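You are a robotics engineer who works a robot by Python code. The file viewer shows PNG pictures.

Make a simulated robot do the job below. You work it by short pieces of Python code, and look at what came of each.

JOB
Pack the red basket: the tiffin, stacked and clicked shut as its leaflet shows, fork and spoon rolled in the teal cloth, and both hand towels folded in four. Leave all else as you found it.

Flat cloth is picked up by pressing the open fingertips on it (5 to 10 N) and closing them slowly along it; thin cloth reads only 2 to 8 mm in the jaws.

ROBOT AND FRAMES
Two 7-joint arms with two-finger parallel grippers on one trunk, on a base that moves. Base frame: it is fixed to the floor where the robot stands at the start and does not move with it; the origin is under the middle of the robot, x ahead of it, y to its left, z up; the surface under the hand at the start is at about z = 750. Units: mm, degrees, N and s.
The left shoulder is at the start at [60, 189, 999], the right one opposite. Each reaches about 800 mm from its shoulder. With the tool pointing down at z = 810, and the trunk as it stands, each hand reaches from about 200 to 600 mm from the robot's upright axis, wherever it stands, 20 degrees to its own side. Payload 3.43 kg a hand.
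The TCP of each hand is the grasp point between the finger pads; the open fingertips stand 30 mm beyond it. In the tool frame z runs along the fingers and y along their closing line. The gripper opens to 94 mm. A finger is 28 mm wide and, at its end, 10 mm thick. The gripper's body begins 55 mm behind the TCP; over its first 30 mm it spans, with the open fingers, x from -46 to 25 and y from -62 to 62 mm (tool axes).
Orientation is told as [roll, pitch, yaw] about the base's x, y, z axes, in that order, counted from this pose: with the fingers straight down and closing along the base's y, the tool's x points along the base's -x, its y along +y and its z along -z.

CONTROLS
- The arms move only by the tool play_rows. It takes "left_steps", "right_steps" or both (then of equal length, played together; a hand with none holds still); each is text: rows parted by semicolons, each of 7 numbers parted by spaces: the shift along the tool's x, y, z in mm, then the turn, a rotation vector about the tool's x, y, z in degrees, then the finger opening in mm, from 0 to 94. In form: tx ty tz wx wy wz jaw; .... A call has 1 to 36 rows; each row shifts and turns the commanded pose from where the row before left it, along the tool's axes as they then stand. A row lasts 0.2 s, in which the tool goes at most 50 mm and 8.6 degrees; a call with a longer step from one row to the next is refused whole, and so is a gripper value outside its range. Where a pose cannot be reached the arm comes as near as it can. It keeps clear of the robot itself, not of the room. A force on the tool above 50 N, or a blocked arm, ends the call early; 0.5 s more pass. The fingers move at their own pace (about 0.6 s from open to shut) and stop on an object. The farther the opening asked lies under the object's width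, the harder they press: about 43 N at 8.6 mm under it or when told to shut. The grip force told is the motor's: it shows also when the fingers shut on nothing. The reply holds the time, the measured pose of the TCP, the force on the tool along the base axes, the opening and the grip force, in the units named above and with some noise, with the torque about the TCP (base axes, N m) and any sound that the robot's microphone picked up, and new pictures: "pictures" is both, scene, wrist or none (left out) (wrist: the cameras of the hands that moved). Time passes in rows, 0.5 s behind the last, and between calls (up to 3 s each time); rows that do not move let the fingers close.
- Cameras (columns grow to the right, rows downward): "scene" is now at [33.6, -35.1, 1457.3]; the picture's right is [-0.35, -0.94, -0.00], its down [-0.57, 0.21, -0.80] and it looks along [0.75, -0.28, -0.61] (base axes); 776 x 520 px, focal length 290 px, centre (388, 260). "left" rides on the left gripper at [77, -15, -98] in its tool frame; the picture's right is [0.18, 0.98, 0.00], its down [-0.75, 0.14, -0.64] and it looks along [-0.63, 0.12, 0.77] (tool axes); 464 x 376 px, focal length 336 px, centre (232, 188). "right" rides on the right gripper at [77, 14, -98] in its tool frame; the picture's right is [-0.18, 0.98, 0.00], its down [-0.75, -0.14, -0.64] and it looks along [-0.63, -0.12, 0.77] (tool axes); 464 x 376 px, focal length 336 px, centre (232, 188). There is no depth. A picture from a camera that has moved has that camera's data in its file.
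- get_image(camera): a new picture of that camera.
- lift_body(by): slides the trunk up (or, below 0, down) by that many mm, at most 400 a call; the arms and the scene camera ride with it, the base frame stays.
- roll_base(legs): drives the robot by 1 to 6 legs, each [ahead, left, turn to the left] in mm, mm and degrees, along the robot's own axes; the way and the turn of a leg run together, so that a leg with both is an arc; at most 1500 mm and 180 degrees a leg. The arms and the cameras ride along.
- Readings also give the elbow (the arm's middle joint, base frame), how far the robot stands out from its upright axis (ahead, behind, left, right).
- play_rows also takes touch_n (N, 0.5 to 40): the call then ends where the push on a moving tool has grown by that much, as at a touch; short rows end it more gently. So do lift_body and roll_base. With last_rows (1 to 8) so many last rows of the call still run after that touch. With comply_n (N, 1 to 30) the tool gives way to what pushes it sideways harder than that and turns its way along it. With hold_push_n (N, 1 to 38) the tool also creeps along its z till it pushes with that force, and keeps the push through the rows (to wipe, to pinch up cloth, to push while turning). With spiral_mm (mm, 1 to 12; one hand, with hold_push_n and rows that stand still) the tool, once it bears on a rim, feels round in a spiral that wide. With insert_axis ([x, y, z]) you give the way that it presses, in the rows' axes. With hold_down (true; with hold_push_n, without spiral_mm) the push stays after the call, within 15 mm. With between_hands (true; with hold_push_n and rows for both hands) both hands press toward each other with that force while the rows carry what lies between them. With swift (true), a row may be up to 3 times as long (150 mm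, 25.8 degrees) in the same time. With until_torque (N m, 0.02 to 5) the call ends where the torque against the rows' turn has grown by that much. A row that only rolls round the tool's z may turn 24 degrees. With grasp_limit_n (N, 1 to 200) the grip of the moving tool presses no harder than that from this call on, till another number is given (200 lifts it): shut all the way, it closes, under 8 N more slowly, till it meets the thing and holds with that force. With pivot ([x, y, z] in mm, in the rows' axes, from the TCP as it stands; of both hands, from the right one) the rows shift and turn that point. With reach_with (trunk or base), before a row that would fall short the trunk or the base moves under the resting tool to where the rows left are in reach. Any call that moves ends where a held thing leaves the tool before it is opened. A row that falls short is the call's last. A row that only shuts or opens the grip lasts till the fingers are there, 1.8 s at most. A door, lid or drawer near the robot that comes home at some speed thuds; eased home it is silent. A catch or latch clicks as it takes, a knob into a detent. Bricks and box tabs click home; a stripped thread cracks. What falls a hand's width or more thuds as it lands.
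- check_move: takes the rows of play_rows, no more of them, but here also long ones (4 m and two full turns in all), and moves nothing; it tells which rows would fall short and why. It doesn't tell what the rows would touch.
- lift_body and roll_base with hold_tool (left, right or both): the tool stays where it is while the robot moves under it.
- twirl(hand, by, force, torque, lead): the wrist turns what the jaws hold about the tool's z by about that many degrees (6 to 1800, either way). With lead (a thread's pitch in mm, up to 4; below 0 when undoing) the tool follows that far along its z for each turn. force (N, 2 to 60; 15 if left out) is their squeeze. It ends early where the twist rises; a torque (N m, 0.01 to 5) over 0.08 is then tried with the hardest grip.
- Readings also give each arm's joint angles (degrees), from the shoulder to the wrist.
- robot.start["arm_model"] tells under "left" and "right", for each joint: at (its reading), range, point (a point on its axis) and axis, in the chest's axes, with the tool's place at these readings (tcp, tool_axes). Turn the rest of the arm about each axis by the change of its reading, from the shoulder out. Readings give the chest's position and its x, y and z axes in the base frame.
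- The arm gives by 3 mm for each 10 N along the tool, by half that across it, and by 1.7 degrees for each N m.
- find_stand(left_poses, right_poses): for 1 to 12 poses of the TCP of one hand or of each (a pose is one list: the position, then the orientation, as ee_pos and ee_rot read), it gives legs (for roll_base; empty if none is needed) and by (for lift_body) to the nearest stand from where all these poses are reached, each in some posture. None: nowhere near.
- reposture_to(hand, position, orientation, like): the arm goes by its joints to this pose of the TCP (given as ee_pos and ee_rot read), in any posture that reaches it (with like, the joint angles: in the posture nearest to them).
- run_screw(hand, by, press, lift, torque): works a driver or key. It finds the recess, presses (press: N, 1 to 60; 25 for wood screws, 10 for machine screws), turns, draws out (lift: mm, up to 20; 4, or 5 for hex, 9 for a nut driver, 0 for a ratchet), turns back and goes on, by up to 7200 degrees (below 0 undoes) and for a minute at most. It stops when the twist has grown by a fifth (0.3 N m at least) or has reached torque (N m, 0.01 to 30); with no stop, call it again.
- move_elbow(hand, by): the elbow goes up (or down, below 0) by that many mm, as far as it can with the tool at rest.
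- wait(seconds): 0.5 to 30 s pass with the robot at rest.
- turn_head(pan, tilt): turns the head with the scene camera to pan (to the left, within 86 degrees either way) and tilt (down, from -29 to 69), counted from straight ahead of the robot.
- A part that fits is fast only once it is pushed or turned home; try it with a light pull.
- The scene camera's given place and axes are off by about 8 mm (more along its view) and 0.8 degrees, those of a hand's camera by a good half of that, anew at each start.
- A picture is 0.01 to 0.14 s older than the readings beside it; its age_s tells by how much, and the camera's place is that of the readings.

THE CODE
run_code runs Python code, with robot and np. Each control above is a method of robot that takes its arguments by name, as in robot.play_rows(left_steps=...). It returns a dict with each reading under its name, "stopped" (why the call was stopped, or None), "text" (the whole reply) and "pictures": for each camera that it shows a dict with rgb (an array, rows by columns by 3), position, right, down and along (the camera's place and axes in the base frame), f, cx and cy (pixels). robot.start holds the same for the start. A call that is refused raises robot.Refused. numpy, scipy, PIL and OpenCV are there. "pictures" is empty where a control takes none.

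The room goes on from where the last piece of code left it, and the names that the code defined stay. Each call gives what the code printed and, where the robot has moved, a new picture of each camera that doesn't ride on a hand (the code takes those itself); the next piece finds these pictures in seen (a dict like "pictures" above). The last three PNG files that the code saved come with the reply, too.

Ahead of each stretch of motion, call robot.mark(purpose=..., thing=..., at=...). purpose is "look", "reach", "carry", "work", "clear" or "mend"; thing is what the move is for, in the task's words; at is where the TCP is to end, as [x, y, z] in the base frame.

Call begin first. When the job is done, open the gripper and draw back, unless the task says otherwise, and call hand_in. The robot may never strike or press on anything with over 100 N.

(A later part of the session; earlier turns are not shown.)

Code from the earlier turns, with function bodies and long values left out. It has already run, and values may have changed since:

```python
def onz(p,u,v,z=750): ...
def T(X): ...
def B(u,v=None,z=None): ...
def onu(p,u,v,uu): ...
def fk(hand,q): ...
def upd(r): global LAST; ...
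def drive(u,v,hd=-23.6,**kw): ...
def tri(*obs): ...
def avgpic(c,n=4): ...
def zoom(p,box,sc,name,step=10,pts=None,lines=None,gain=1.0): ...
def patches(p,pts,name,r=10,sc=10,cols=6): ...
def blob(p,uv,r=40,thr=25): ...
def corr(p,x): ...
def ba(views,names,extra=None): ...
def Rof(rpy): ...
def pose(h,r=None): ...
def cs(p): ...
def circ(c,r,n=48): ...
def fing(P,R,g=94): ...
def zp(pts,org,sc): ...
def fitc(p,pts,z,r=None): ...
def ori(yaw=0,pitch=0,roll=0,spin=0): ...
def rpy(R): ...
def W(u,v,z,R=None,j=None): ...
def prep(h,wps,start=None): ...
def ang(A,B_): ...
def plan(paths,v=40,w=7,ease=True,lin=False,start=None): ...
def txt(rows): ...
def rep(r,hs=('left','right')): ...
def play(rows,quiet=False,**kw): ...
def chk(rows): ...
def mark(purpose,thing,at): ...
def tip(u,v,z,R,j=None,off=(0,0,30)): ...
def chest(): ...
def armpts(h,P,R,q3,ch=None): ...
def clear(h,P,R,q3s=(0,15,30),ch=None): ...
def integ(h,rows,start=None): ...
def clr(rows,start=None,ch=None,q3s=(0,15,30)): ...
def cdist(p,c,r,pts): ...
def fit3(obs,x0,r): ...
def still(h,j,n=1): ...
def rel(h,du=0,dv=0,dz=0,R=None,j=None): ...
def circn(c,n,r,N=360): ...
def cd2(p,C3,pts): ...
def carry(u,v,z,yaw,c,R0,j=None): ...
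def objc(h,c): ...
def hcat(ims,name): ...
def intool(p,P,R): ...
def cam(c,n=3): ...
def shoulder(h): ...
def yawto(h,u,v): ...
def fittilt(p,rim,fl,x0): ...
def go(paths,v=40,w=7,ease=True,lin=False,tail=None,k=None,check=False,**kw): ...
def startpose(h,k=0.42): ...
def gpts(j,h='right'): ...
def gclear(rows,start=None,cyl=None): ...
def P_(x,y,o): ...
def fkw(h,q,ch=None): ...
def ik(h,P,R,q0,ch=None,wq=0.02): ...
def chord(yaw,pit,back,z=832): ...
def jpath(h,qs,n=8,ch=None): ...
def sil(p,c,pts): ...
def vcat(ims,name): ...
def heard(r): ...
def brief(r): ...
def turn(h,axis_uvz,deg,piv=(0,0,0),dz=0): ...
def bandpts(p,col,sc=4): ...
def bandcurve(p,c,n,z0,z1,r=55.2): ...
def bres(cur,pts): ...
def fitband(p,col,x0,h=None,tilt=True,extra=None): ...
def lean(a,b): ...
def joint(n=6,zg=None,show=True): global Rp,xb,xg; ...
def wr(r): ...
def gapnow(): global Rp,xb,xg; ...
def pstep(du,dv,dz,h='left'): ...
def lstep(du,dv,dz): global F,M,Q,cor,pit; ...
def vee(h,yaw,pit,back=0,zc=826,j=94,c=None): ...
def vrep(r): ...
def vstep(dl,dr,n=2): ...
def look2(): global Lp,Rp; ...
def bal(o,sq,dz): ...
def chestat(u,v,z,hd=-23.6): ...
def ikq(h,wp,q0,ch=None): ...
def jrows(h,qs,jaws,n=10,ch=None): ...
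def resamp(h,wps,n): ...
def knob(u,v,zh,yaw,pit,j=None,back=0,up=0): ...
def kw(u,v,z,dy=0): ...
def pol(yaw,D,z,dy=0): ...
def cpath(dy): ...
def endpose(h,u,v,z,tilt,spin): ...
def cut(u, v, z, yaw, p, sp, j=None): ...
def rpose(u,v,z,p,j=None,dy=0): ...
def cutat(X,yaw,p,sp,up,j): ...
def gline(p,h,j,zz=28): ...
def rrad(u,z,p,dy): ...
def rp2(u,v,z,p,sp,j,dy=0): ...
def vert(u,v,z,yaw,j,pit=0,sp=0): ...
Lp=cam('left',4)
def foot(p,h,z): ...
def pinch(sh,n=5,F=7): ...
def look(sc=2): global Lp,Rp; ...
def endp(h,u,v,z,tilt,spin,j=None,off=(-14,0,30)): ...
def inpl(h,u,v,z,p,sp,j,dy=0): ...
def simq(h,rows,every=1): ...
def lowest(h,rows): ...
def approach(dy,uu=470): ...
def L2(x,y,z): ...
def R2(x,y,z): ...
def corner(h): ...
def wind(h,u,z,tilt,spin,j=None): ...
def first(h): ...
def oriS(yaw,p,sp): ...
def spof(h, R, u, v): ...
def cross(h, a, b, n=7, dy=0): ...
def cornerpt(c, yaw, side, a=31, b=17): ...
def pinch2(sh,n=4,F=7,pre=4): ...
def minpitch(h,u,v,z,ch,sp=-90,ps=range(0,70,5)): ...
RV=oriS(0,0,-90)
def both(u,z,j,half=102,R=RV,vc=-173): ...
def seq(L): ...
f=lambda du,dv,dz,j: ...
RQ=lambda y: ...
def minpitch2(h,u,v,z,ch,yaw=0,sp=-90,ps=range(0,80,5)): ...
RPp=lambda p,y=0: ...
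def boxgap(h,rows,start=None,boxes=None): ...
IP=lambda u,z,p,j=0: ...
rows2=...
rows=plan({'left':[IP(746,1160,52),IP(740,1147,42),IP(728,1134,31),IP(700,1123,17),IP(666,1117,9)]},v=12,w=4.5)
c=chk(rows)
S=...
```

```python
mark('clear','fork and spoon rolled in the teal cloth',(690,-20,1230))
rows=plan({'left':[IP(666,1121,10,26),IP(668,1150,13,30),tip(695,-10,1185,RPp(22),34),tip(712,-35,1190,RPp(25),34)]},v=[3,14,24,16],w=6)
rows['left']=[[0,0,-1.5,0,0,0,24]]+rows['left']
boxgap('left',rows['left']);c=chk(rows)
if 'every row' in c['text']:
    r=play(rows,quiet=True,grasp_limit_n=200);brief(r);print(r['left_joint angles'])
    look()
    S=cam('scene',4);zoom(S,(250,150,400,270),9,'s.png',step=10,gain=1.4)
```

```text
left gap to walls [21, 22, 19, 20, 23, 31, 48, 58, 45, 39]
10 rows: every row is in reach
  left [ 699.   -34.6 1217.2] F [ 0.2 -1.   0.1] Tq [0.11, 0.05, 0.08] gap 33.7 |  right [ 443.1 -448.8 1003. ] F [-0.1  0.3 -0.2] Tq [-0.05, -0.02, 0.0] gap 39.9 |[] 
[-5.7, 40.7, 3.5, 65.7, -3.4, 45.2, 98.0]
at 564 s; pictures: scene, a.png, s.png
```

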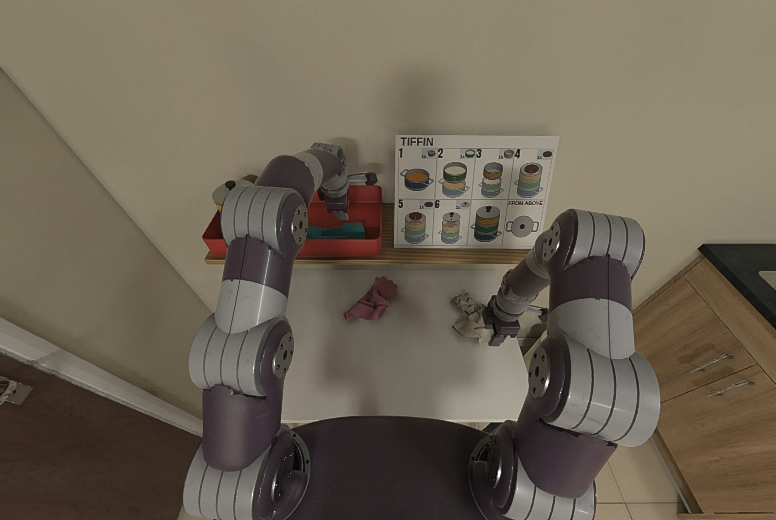

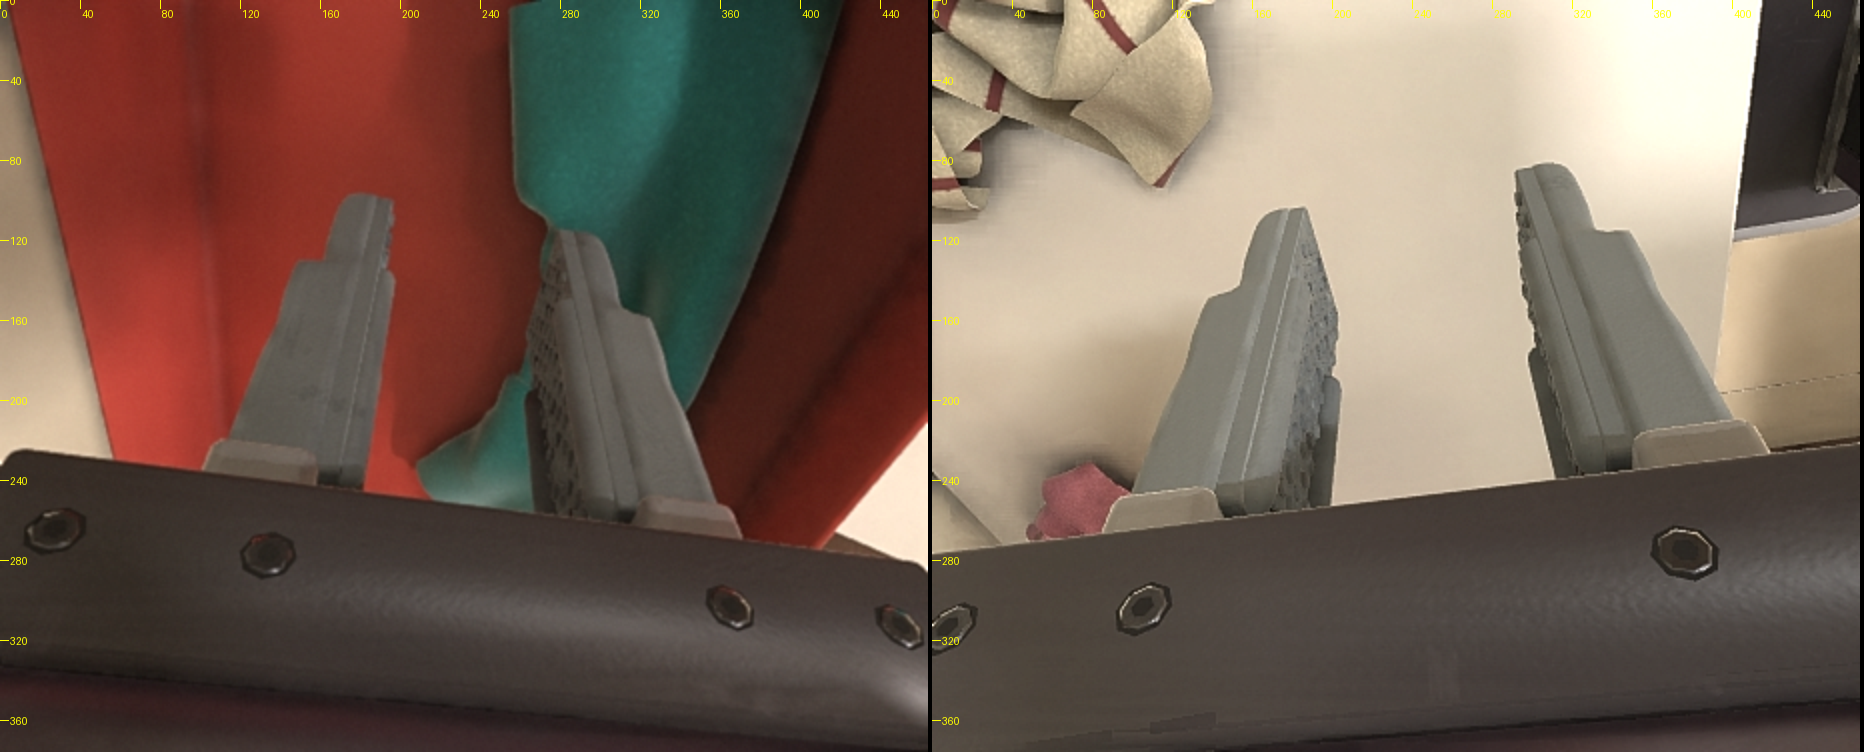

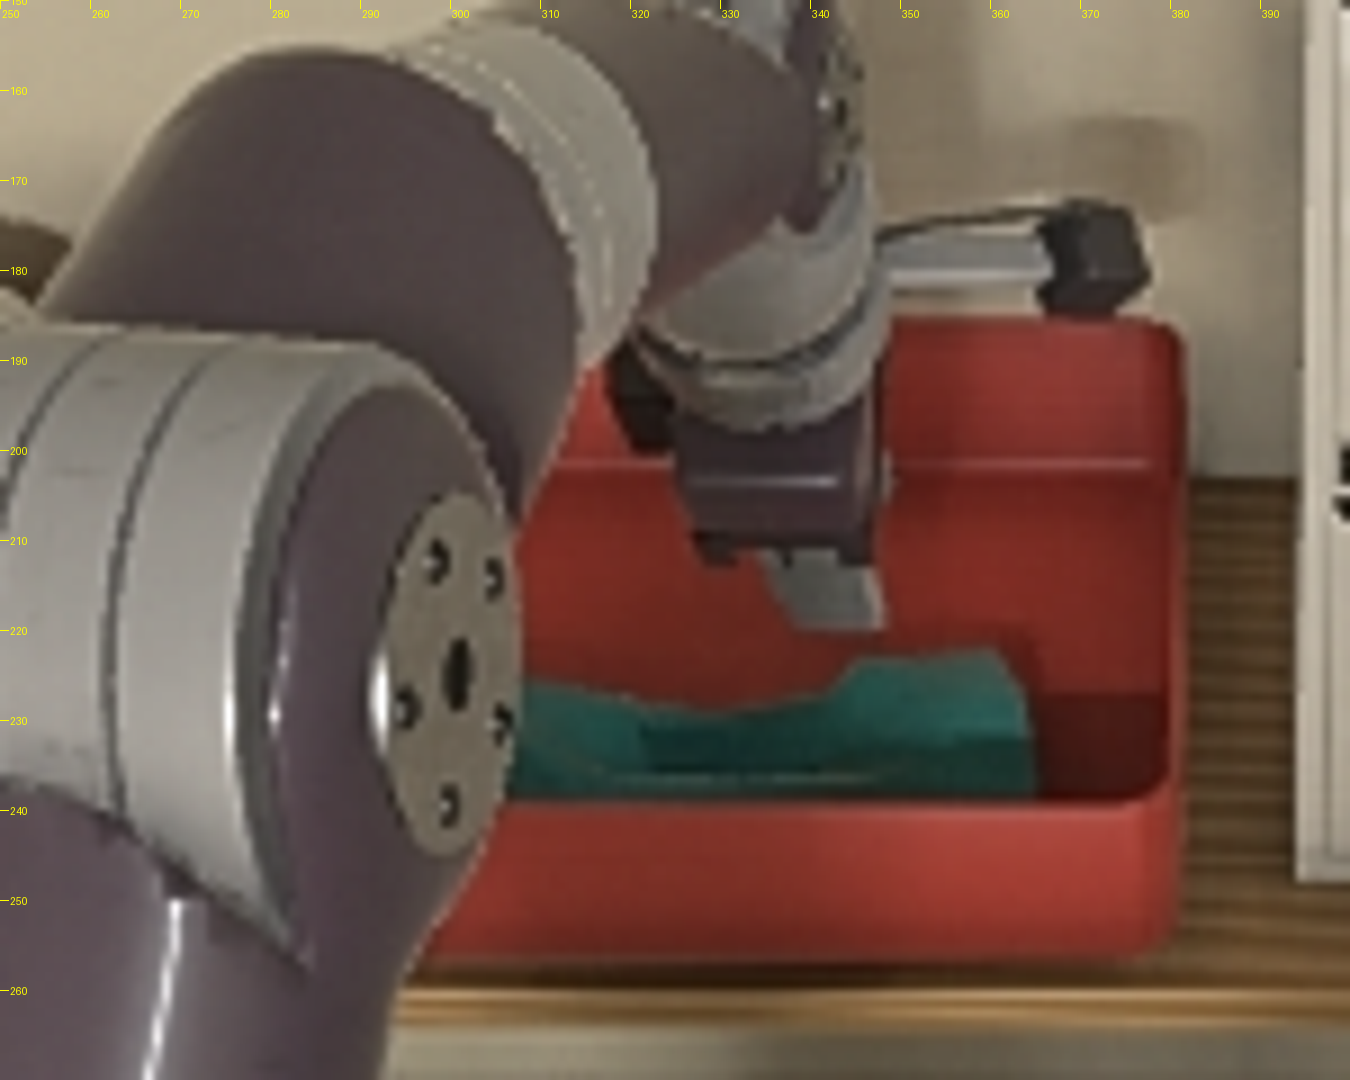

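```python
print('near',[T(onz(Lp,*p,1118)) for p in[(418,0),(385,105),(347,205)]])
print('far side of roll',[T(onz(Lp,*p,1120)) for p in[(345,0),(335,80),(320,140)]])
print('tail',[T(onz(Lp,*p,1113)) for p in[(254,4),(258,90),(275,113),(252,188),(238,213),(207,232)]])
print('S tail',[T(onz(S,*p,1108)) for p in[(360,222),(346,223),(330,229),(310,225.5)]])
zoom(Lp,(180,0,440,280),4,'a.png',step=20,gain=1.8)
```

```text
near [array([ 662.6,  -93.2, 1118. ]), array([ 653.7,  -43.7, 1118. ]), array([ 645.1,   27.2, 1118. ])]
far side of roll [array([ 693.6,  -85.3, 1120. ]), array([ 683.6,  -47.9, 1120. ]), array([ 678.3,  -10.9, 1120. ])]
tail [array([ 741.8,  -70. , 1113. ]), array([ 726.9,  -23.7, 1113. ]), array([ 711.9,  -13.2, 1113. ]), array([ 711.9,   51.9, 1113. ]), array([ 717. ,   82.6, 1113. ]), array([ 740.3,  121.6, 1113. ])]
S tail [array([ 753.1,  -68.7, 1108. ]), array([ 747.3,  -25.3, 1108. ]), array([ 718.5,   20.5, 1108. ]), array([ 732.7,   84.9, 1108. ])]
at 564 s; pictures: a.png
```

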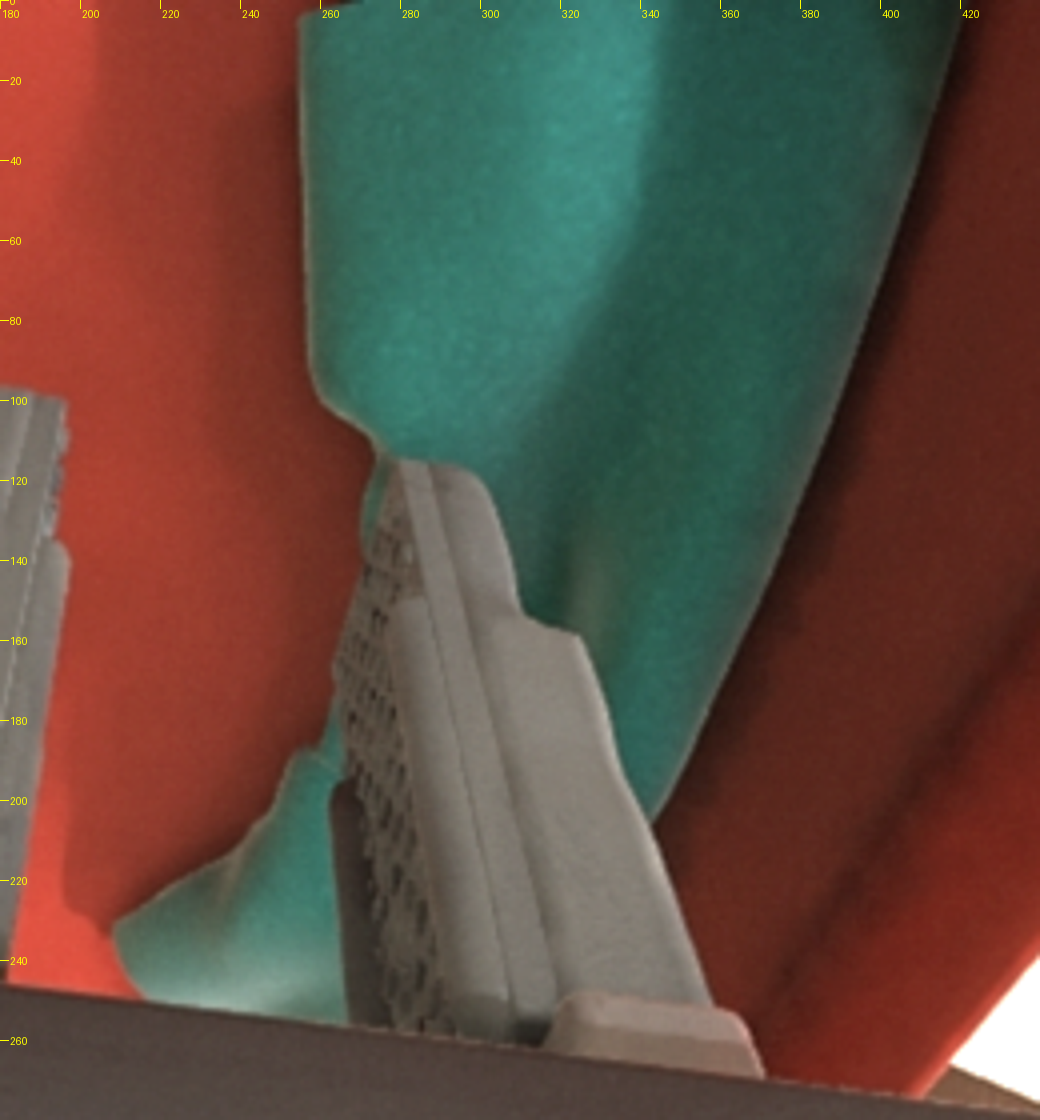

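```python
mark('mend','fork and spoon rolled in the teal cloth',(661,17,1146))
rows=plan({'left':[tip(685,0,1172,RPp(18),38),IP(666,1145,12,38),IP(665,1116,10,38)]},v=[24,20,12],w=6)
rows['left']+=[[0]*6+[0]]
boxgap('left',rows['left']);c=chk(rows)
if 'every row' in c['text']:
    r=play(rows,quiet=True);brief(r)
    r=go({'left':[IP(680,1135,14),IP(700,1160,20),IP(705,1195,26)]},v=12,quiet=True,k=1);brief(r)
    look()
    S=cam('scene',4);zoom(S,(250,150,400,270),9,'s.png',step=10,gain=1.4)
```

```text
left gap to walls [49, 46, 33, 21, 15, 14, 12, 11, 17]
9 rows: every row is in reach
  left [ 659.6   18.9 1146.4] F [ 0.  -0.8  2.1] Tq [0.06, 0.01, 0.02] gap 3.3 |  right [ 443.1 -448.7 1003.1] F [-0.4  0.2 -0.1] Tq [-0.04, -0.06, 0.0] gap 39.9 |[] 
  left [ 691.9   17.2 1221.6] F [-0.1 -1.2 -0.8] Tq [0.14, 0.05, 0.09] gap 3.3 |  right [ 443.3 -448.6 1002.8] F [-0.4  0.2 -0.2] Tq [-0.04, -0.06, 0.0] gap 39.9 |[]
at 569 s; pictures: scene, a.png, s.png
```

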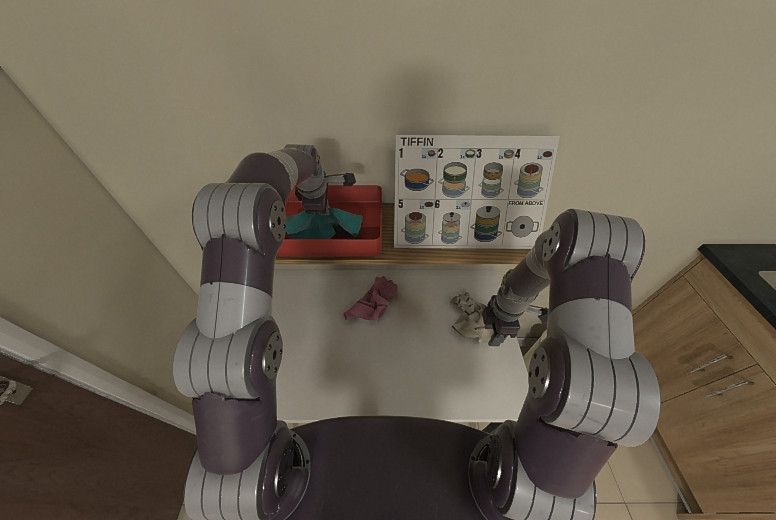

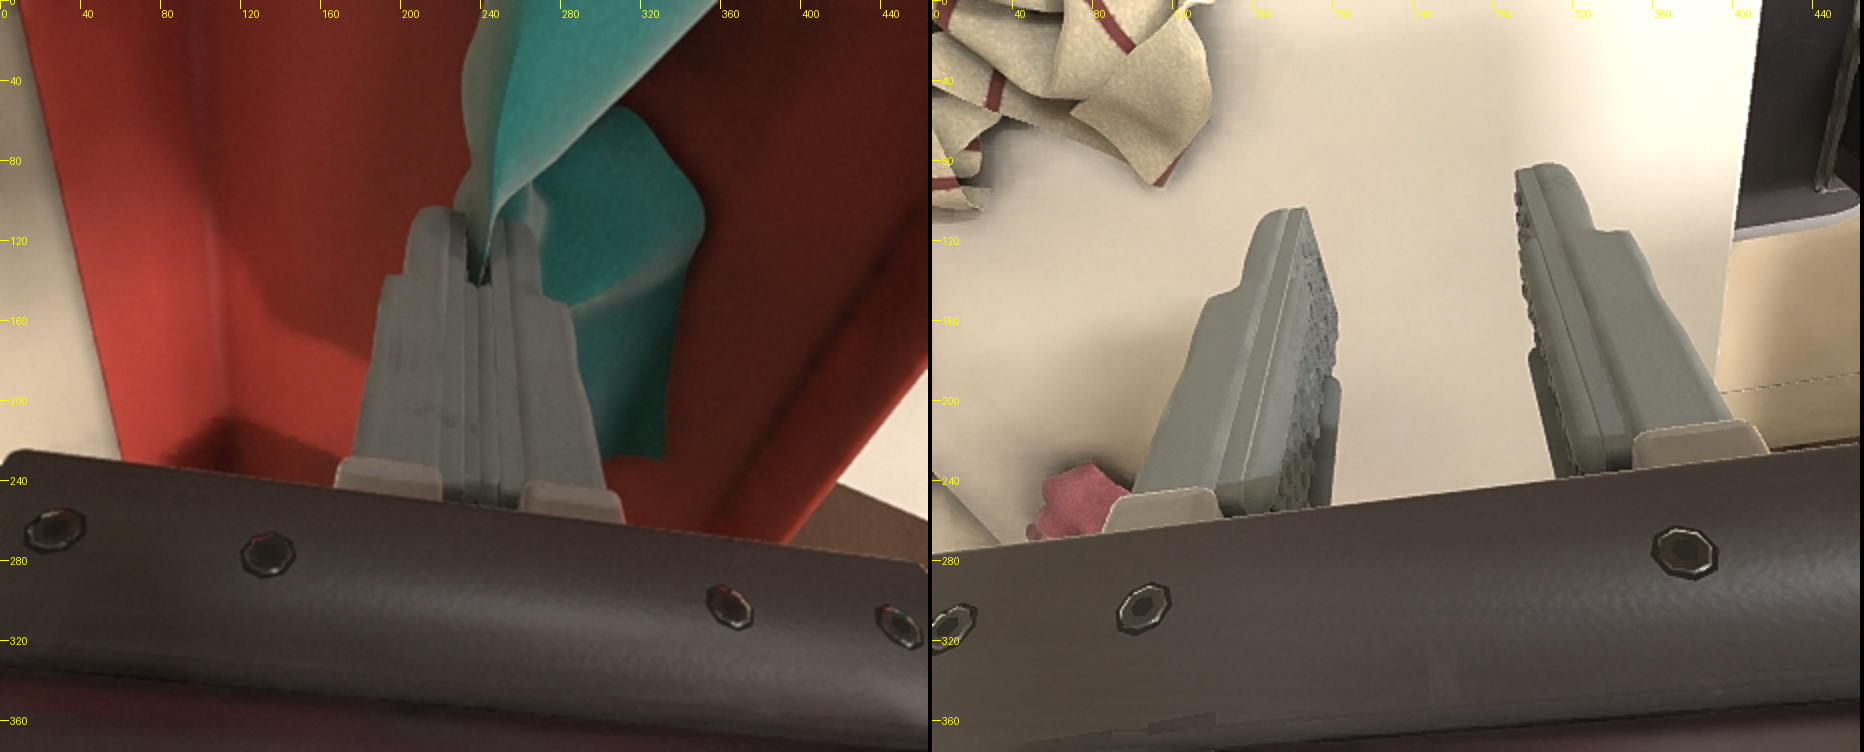

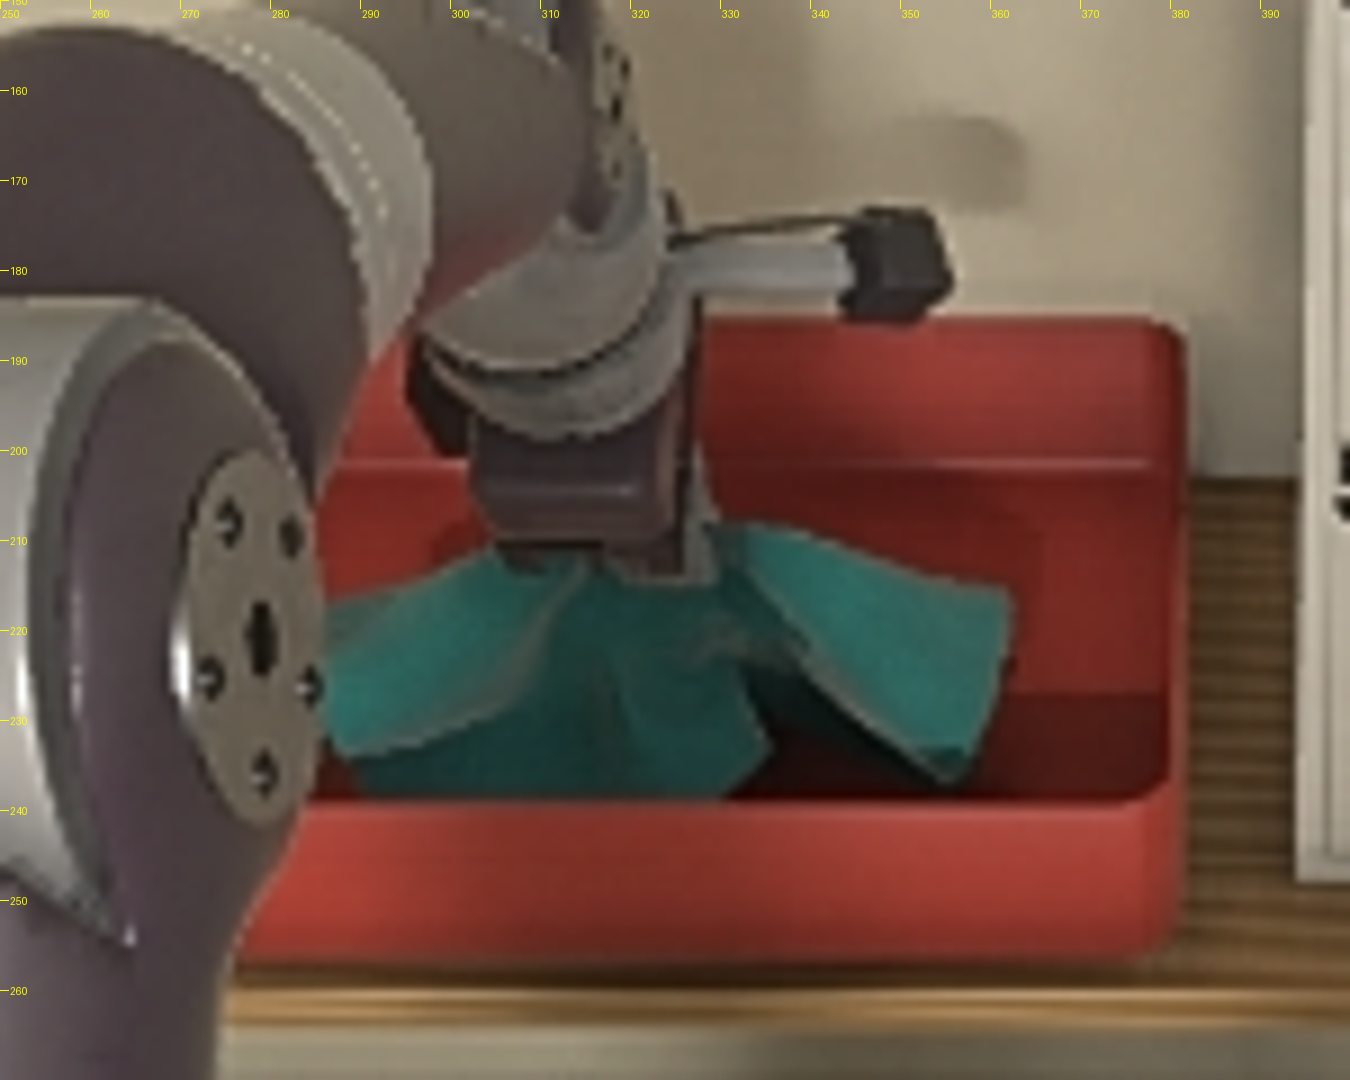

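```python
mark('mend','fork and spoon rolled in the teal cloth',(320,-173,950))
paths={'left':[IP(700,1250,31),IP(660,1295,33),IP(560,1305,27),tip(465,-30,1250,RPp(16),0),tip(385,-115,1080,RPp(5),0),tip(335,-168,950,RPp(0),0),tip(325,-173,920,RPp(0),0)]}
rows=plan(paths,v=[20,24,30,32,34,32,16],w=6);c=chk(rows);simq('left',rows['left'],3);boxgap('left',rows['left'])
if 'every row' in c['text']:
    r=play(rows,quiet=True);brief(r)
    look()
    S=cam('scene',4);zoom(S,(310,310,470,440),8,'s.png',step=10,gain=1.6)
```

```text
26 rows: every row is in reach
left [[-1, 42, 91], [0, 42, 90], [0, 43, 90], [-1, 47, 91], [-4, 47, 102], [-6, 37, 114], [-6, 24, 123], [-5, 12, 132], [-1, 5, 132]] [-41, 28, 39, 109, -1, 4, 132]
left gap to walls [77, 90, 95, 99, 111, 118, 118, 123, 134, 141, 142, 144, 148, 153, 160, 162, 156, 157, 165, 176, 186, 196, 204, 212, 220, 224]
  left [ 325.7 -174.2  948.7] F [ 0.3 -0.2 -0.4] Tq [0.04, -0.01, 0.01] gap 3.0 |  right [ 443.  -449.2 1002.7] F [-0.2  0.  -0.3] Tq [-0.02, -0.04, 0.0] gap 39.9 |[]
at 575 s; pictures: scene, a.png, s.png
```

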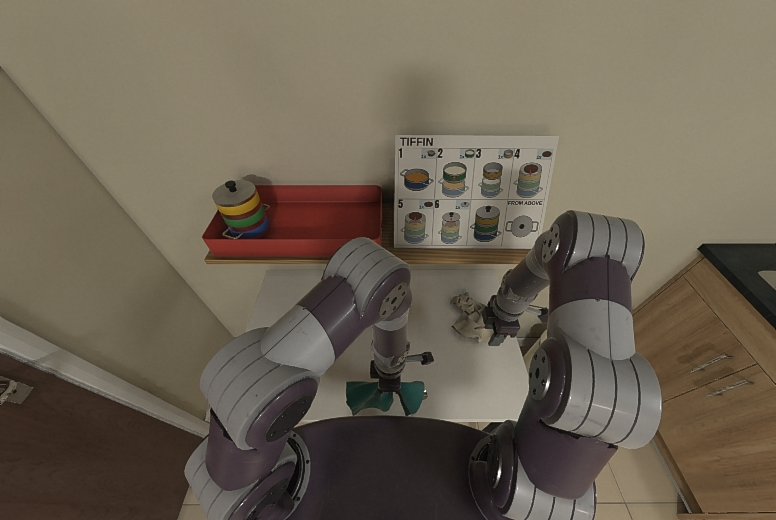

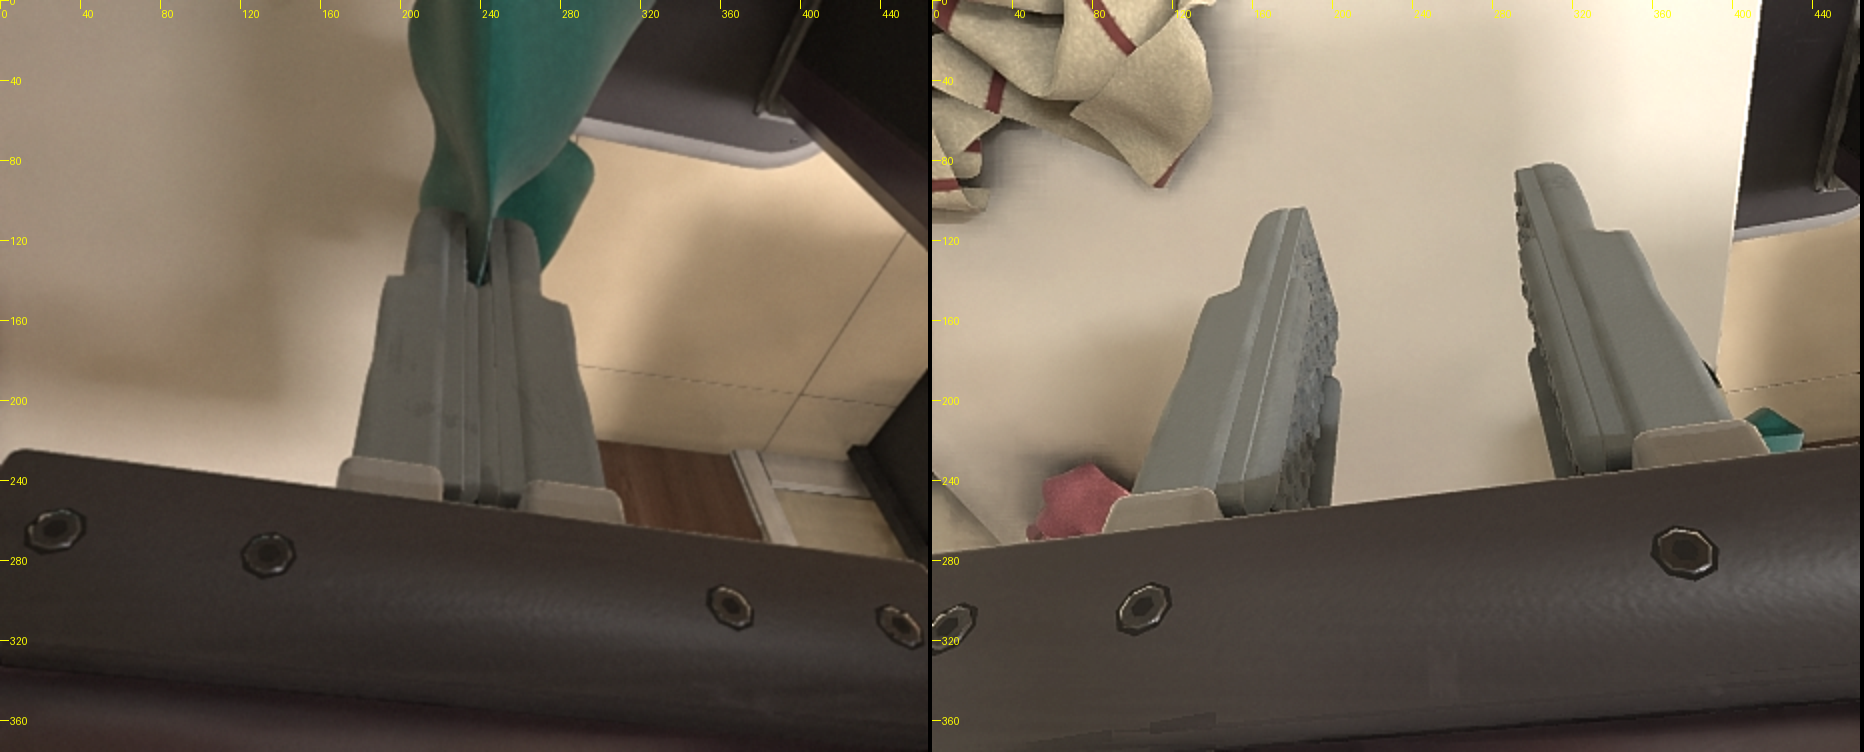

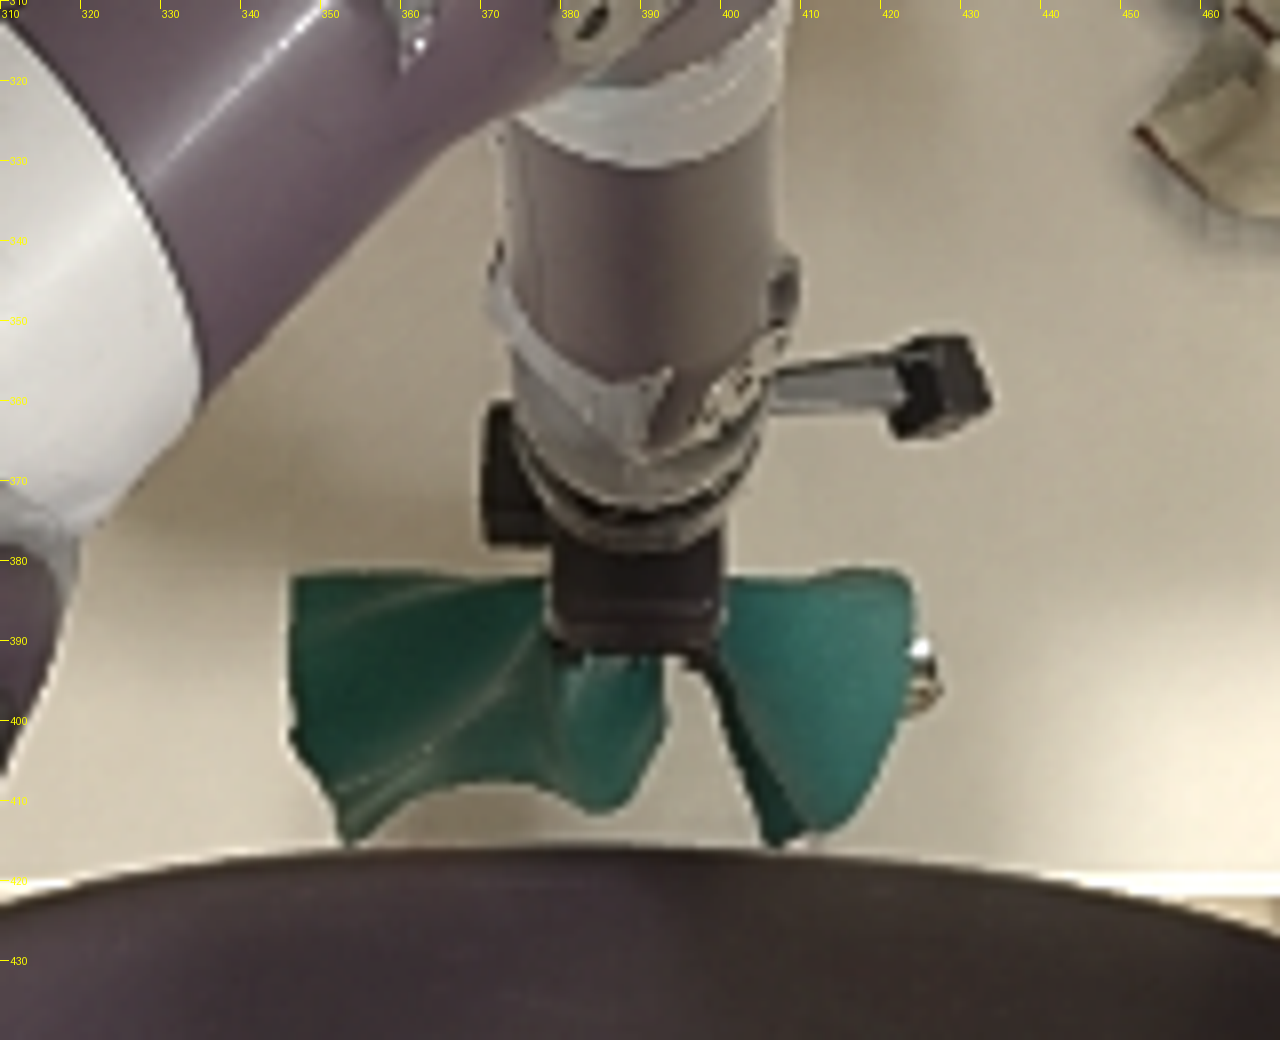

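```python
paths={'left':[tip(328,-173,885,RV,0),tip(360,-173,840,RV,0),tip(400,-173,800,RV,0),tip(425,-173,778,RV,0),tip(432,-173,772,RV,0)]}
rows=plan(paths,v=[16,20,20,16,8],w=6)
rows['left']+=[[0]*6+[22]]
r=play(rows,quiet=True);brief(r)
mark('mend','teal cloth',(400,-120,880))
paths={'left':[tip(436,-168,805,RV,26),tip(415,-105,850,RV,40),tip(400,-90,860,RV,40)],'right':[tip(430,-420,955,RV,40),tip(405,-345,890,RV,40),tip(400,-325,865,RV,40)]}
rows=plan(paths,v=[18,34,22]);c=chk(rows)
if 'every row' in c['text']:
    r=play(rows,quiet=True);brief(r)
    look()
    S=cam('scene',4);zoom(S,(320,320,460,430),9,'s.png',step=10,gain=1.6)
```

```text
left [ 431.4 -172.7  801.7] F [ 0.3 -0.3  0.4] Tq [0.02, 0.04, 0.02] gap 22.1 |  right [ 443.2 -449.1 1003. ] F [-0.2  0.4 -0.2] Tq [-0.06, -0.01, -0.01] gap 39.9 |[] 
8 rows: every row is in reach
  left [401.1 -90.1 890.3] F [ 0.2 -0.1  0.3] Tq [0.0, 0.02, 0.01] gap 40.3 |  right [ 400.  -324.6  895.6] F [-0.1 -0.   0.1] Tq [-0.01, -0.03, 0.0] gap 39.9 |[]
at 581 s; pictures: scene, a.png, s.png
```

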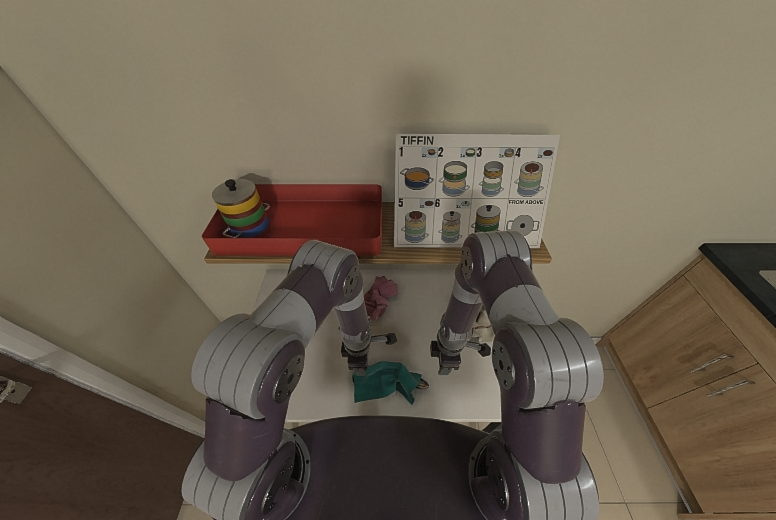

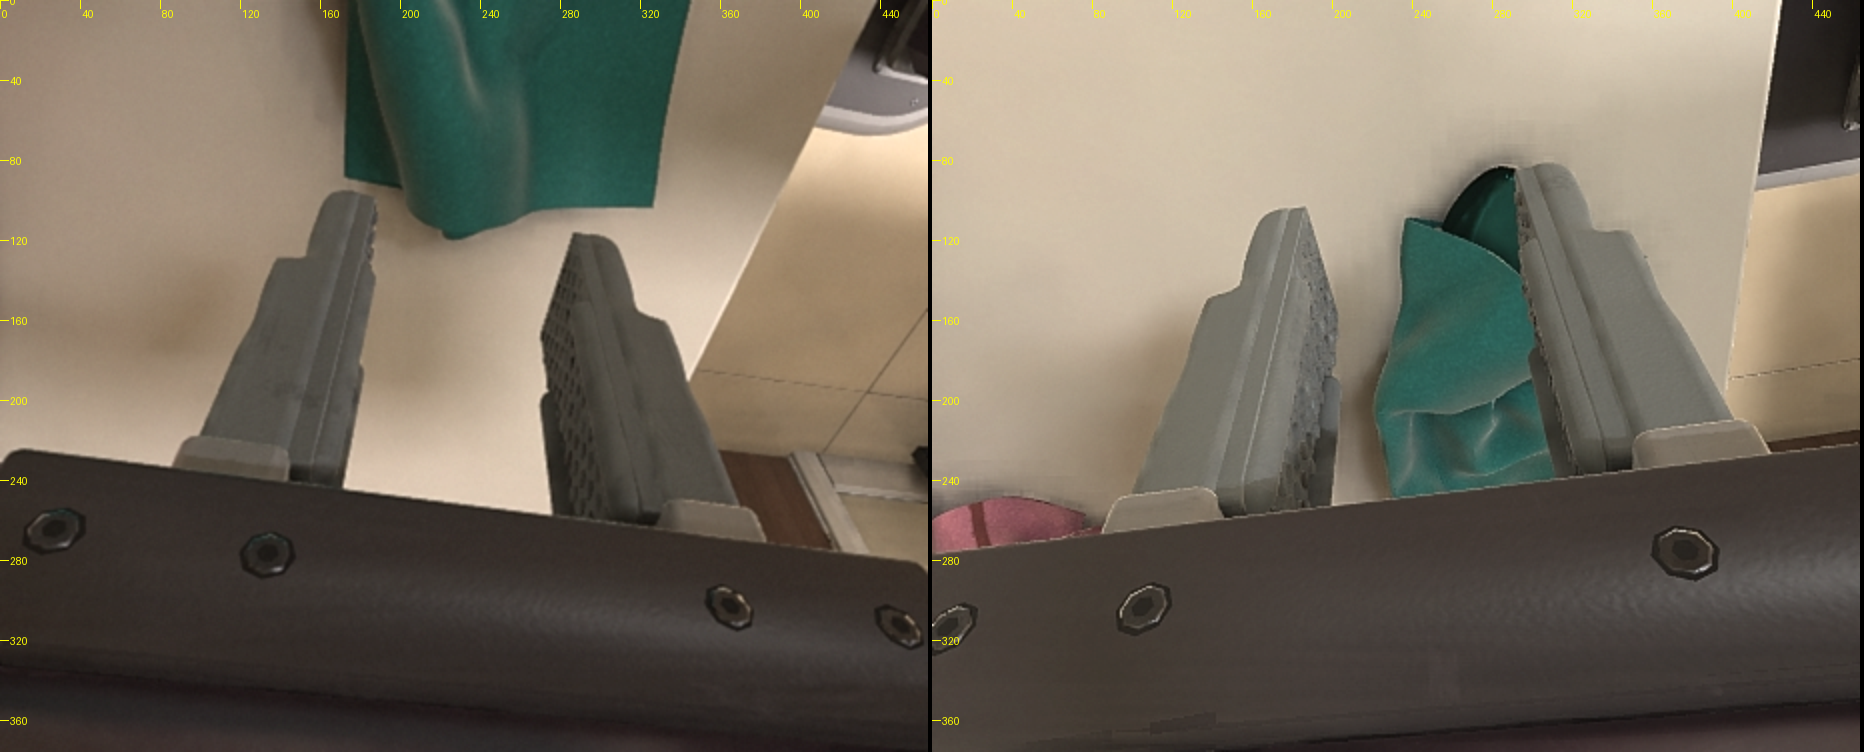

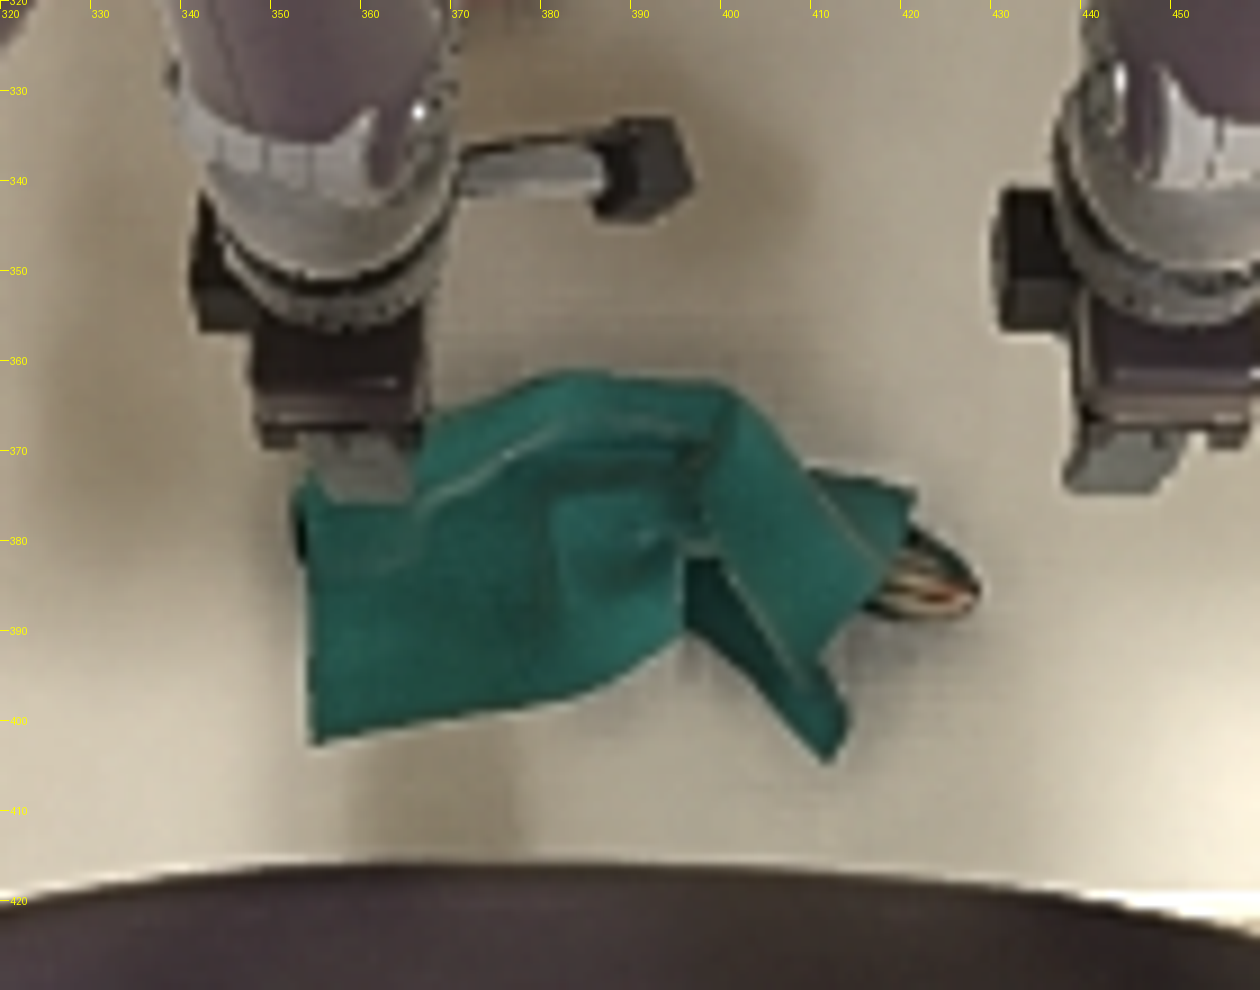

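```python
c0=T(onz(Lp,326.5,103,756));c1=T(onz(Lp,345,0,756));c2=T(onz(Lp,265,104,756));print(c0,c1,c2,T(onz(Lp,172,88,756)))
e1=(c1-c0)[:2];e1/=np.linalg.norm(e1);e2=np.array([-e1[1],e1[0]]);yw=np.degrees(np.arctan2(e2[1],e2[0]));pc=c0[:2]+27*e1+6*e2;print(yw,pc)
mark('mend','teal cloth',(pc[0],pc[1],786))
paths={'left':[tip(365,-90,825,oriS(yw,0,-45),32),tip(pc[0],pc[1],780,ori(yw,0),28),tip(pc[0],pc[1],759,ori(yw,0),28)],
       'right':[tip(398,-345,872,oriS(0,0,-60),40),tip(395,-370,885,oriS(0,0,-15),40),tip(395,-375,888,oriS(0,0,0),40)]}
rows=plan(paths,v=[30,26,14],w=8);c=chk(rows);simq('left',rows['left'],3)
if 'every row' in c['text']:
    r=play(rows,quiet=True);brief(r)
    r=pinch2({'left':(0,0)},n=2,pre=3);brief(r)
    look()
```

```text
[326.5 -68.2 756. ] [ 339.9 -134.8  756. ] [371.2 -58.9 756. ] [440.3 -58.3 756. ]
11.329618881958163 [337.7 -93.5]
13 rows: every row is in reach
left [[2, 4, 104], [-2, 0, 86], [1, -5, 63], [0, -8, 41], [0, -8, 37]] [-26, 50, 59, 79, 0, -8, 37]
  left [337.1 -93.5 789.8] F [ 0.4 -0.1  0.3] Tq [-0.0, 0.05, 0.0] gap 30.4 |  right [ 394.7 -375.4  917.6] F [-0.6  0.1  0.2] Tq [-0.02, -0.07, -0.01] gap 39.9 |[] 
  left [337.3 -93.5 784.3] F [-0.  -0.1  4.9] Tq [-0.02, 0.0, 0.0] gap 1.7 |  right [ 394.6 -375.1  917.5] F [-0.4  0.2  0.1] Tq [-0.03, -0.06, 0.0] gap 39.9 |[]
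at 590 s; pictures: scene, a.png
```

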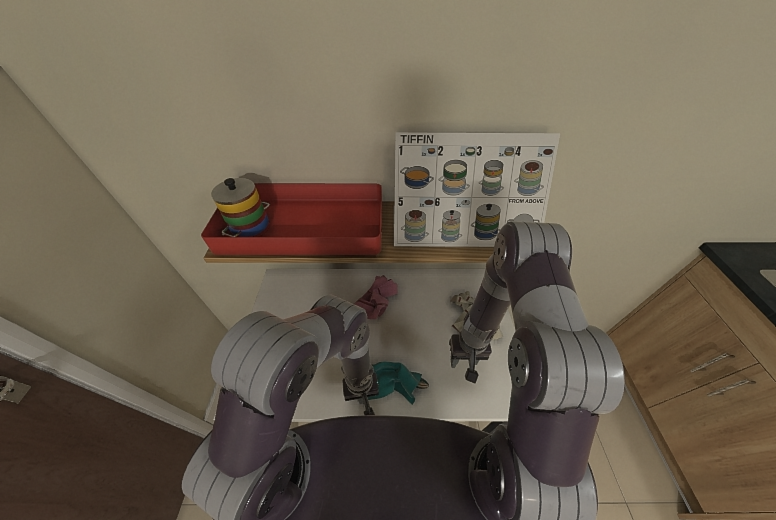

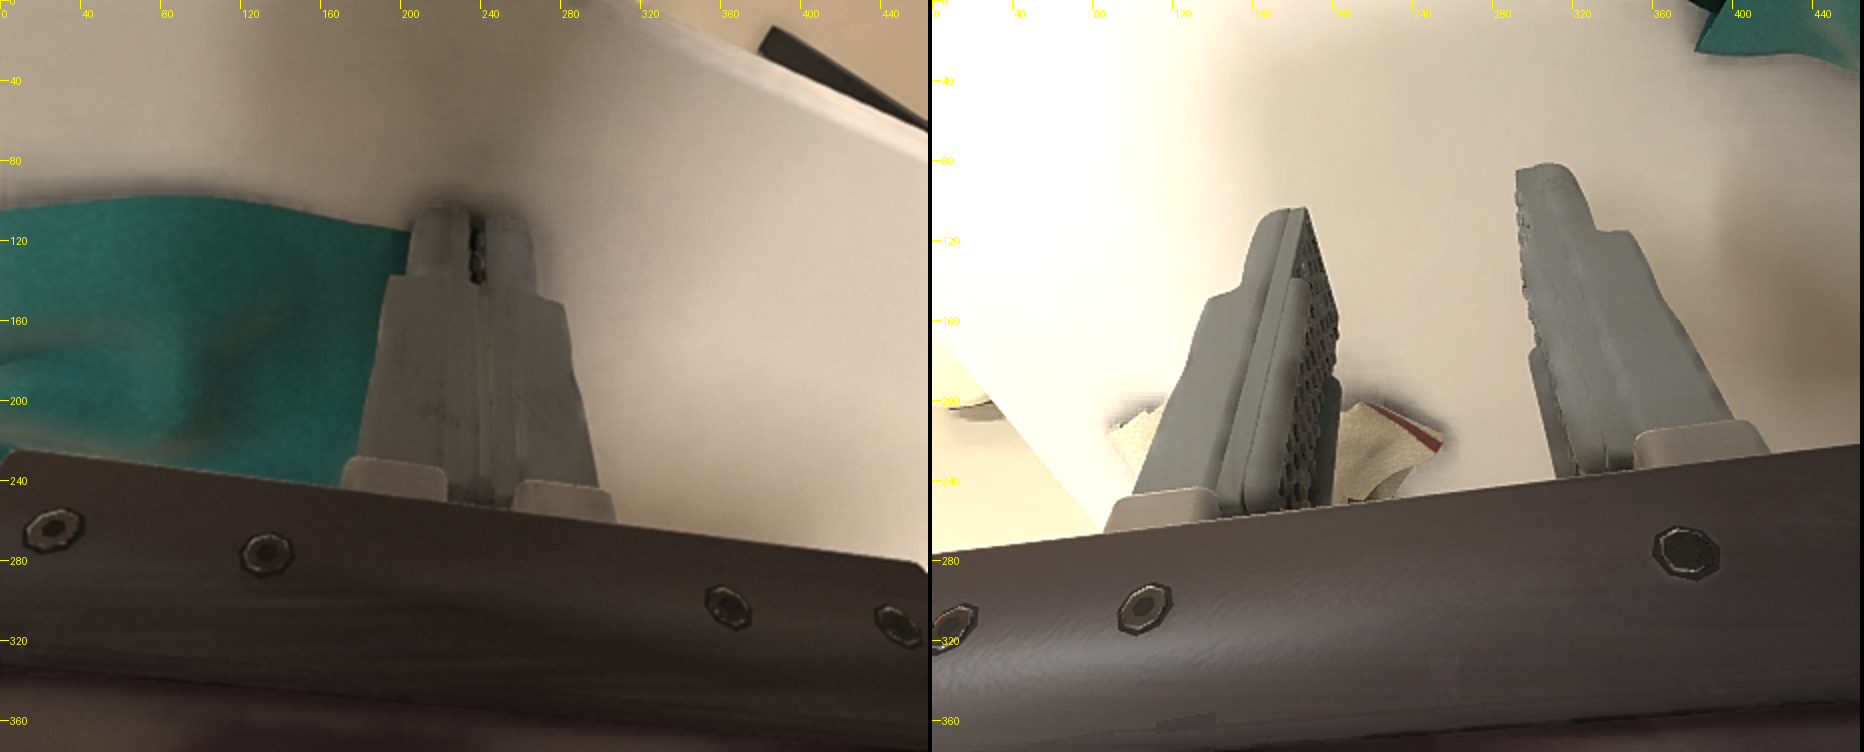

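```python
mark('mend','teal cloth',(470,-50,930))
r=go({'left':[tip(350,-72,800,ori(8,0),0),tip(410,-55,870,ori(3,0),0),tip(480,-45,900,ori(0,5),0)]},v=18,k=1,quiet=True);brief(r)
look()
S=cam('scene',4);zoom(S,(320,310,460,420),9,'s.png',step=10,gain=1.6)
```

```text
left [477.8 -45.  929.9] F [ 0.1 -0.3 -0.4] Tq [-0.01, 0.05, 0.03] gap 1.7 |  right [ 394.9 -374.9  917.6] F [-0.3  0.3  0.2] Tq [-0.05, -0.04, 0.0] gap 39.9 |[]
at 593 s; pictures: scene, a.png, s.png
```

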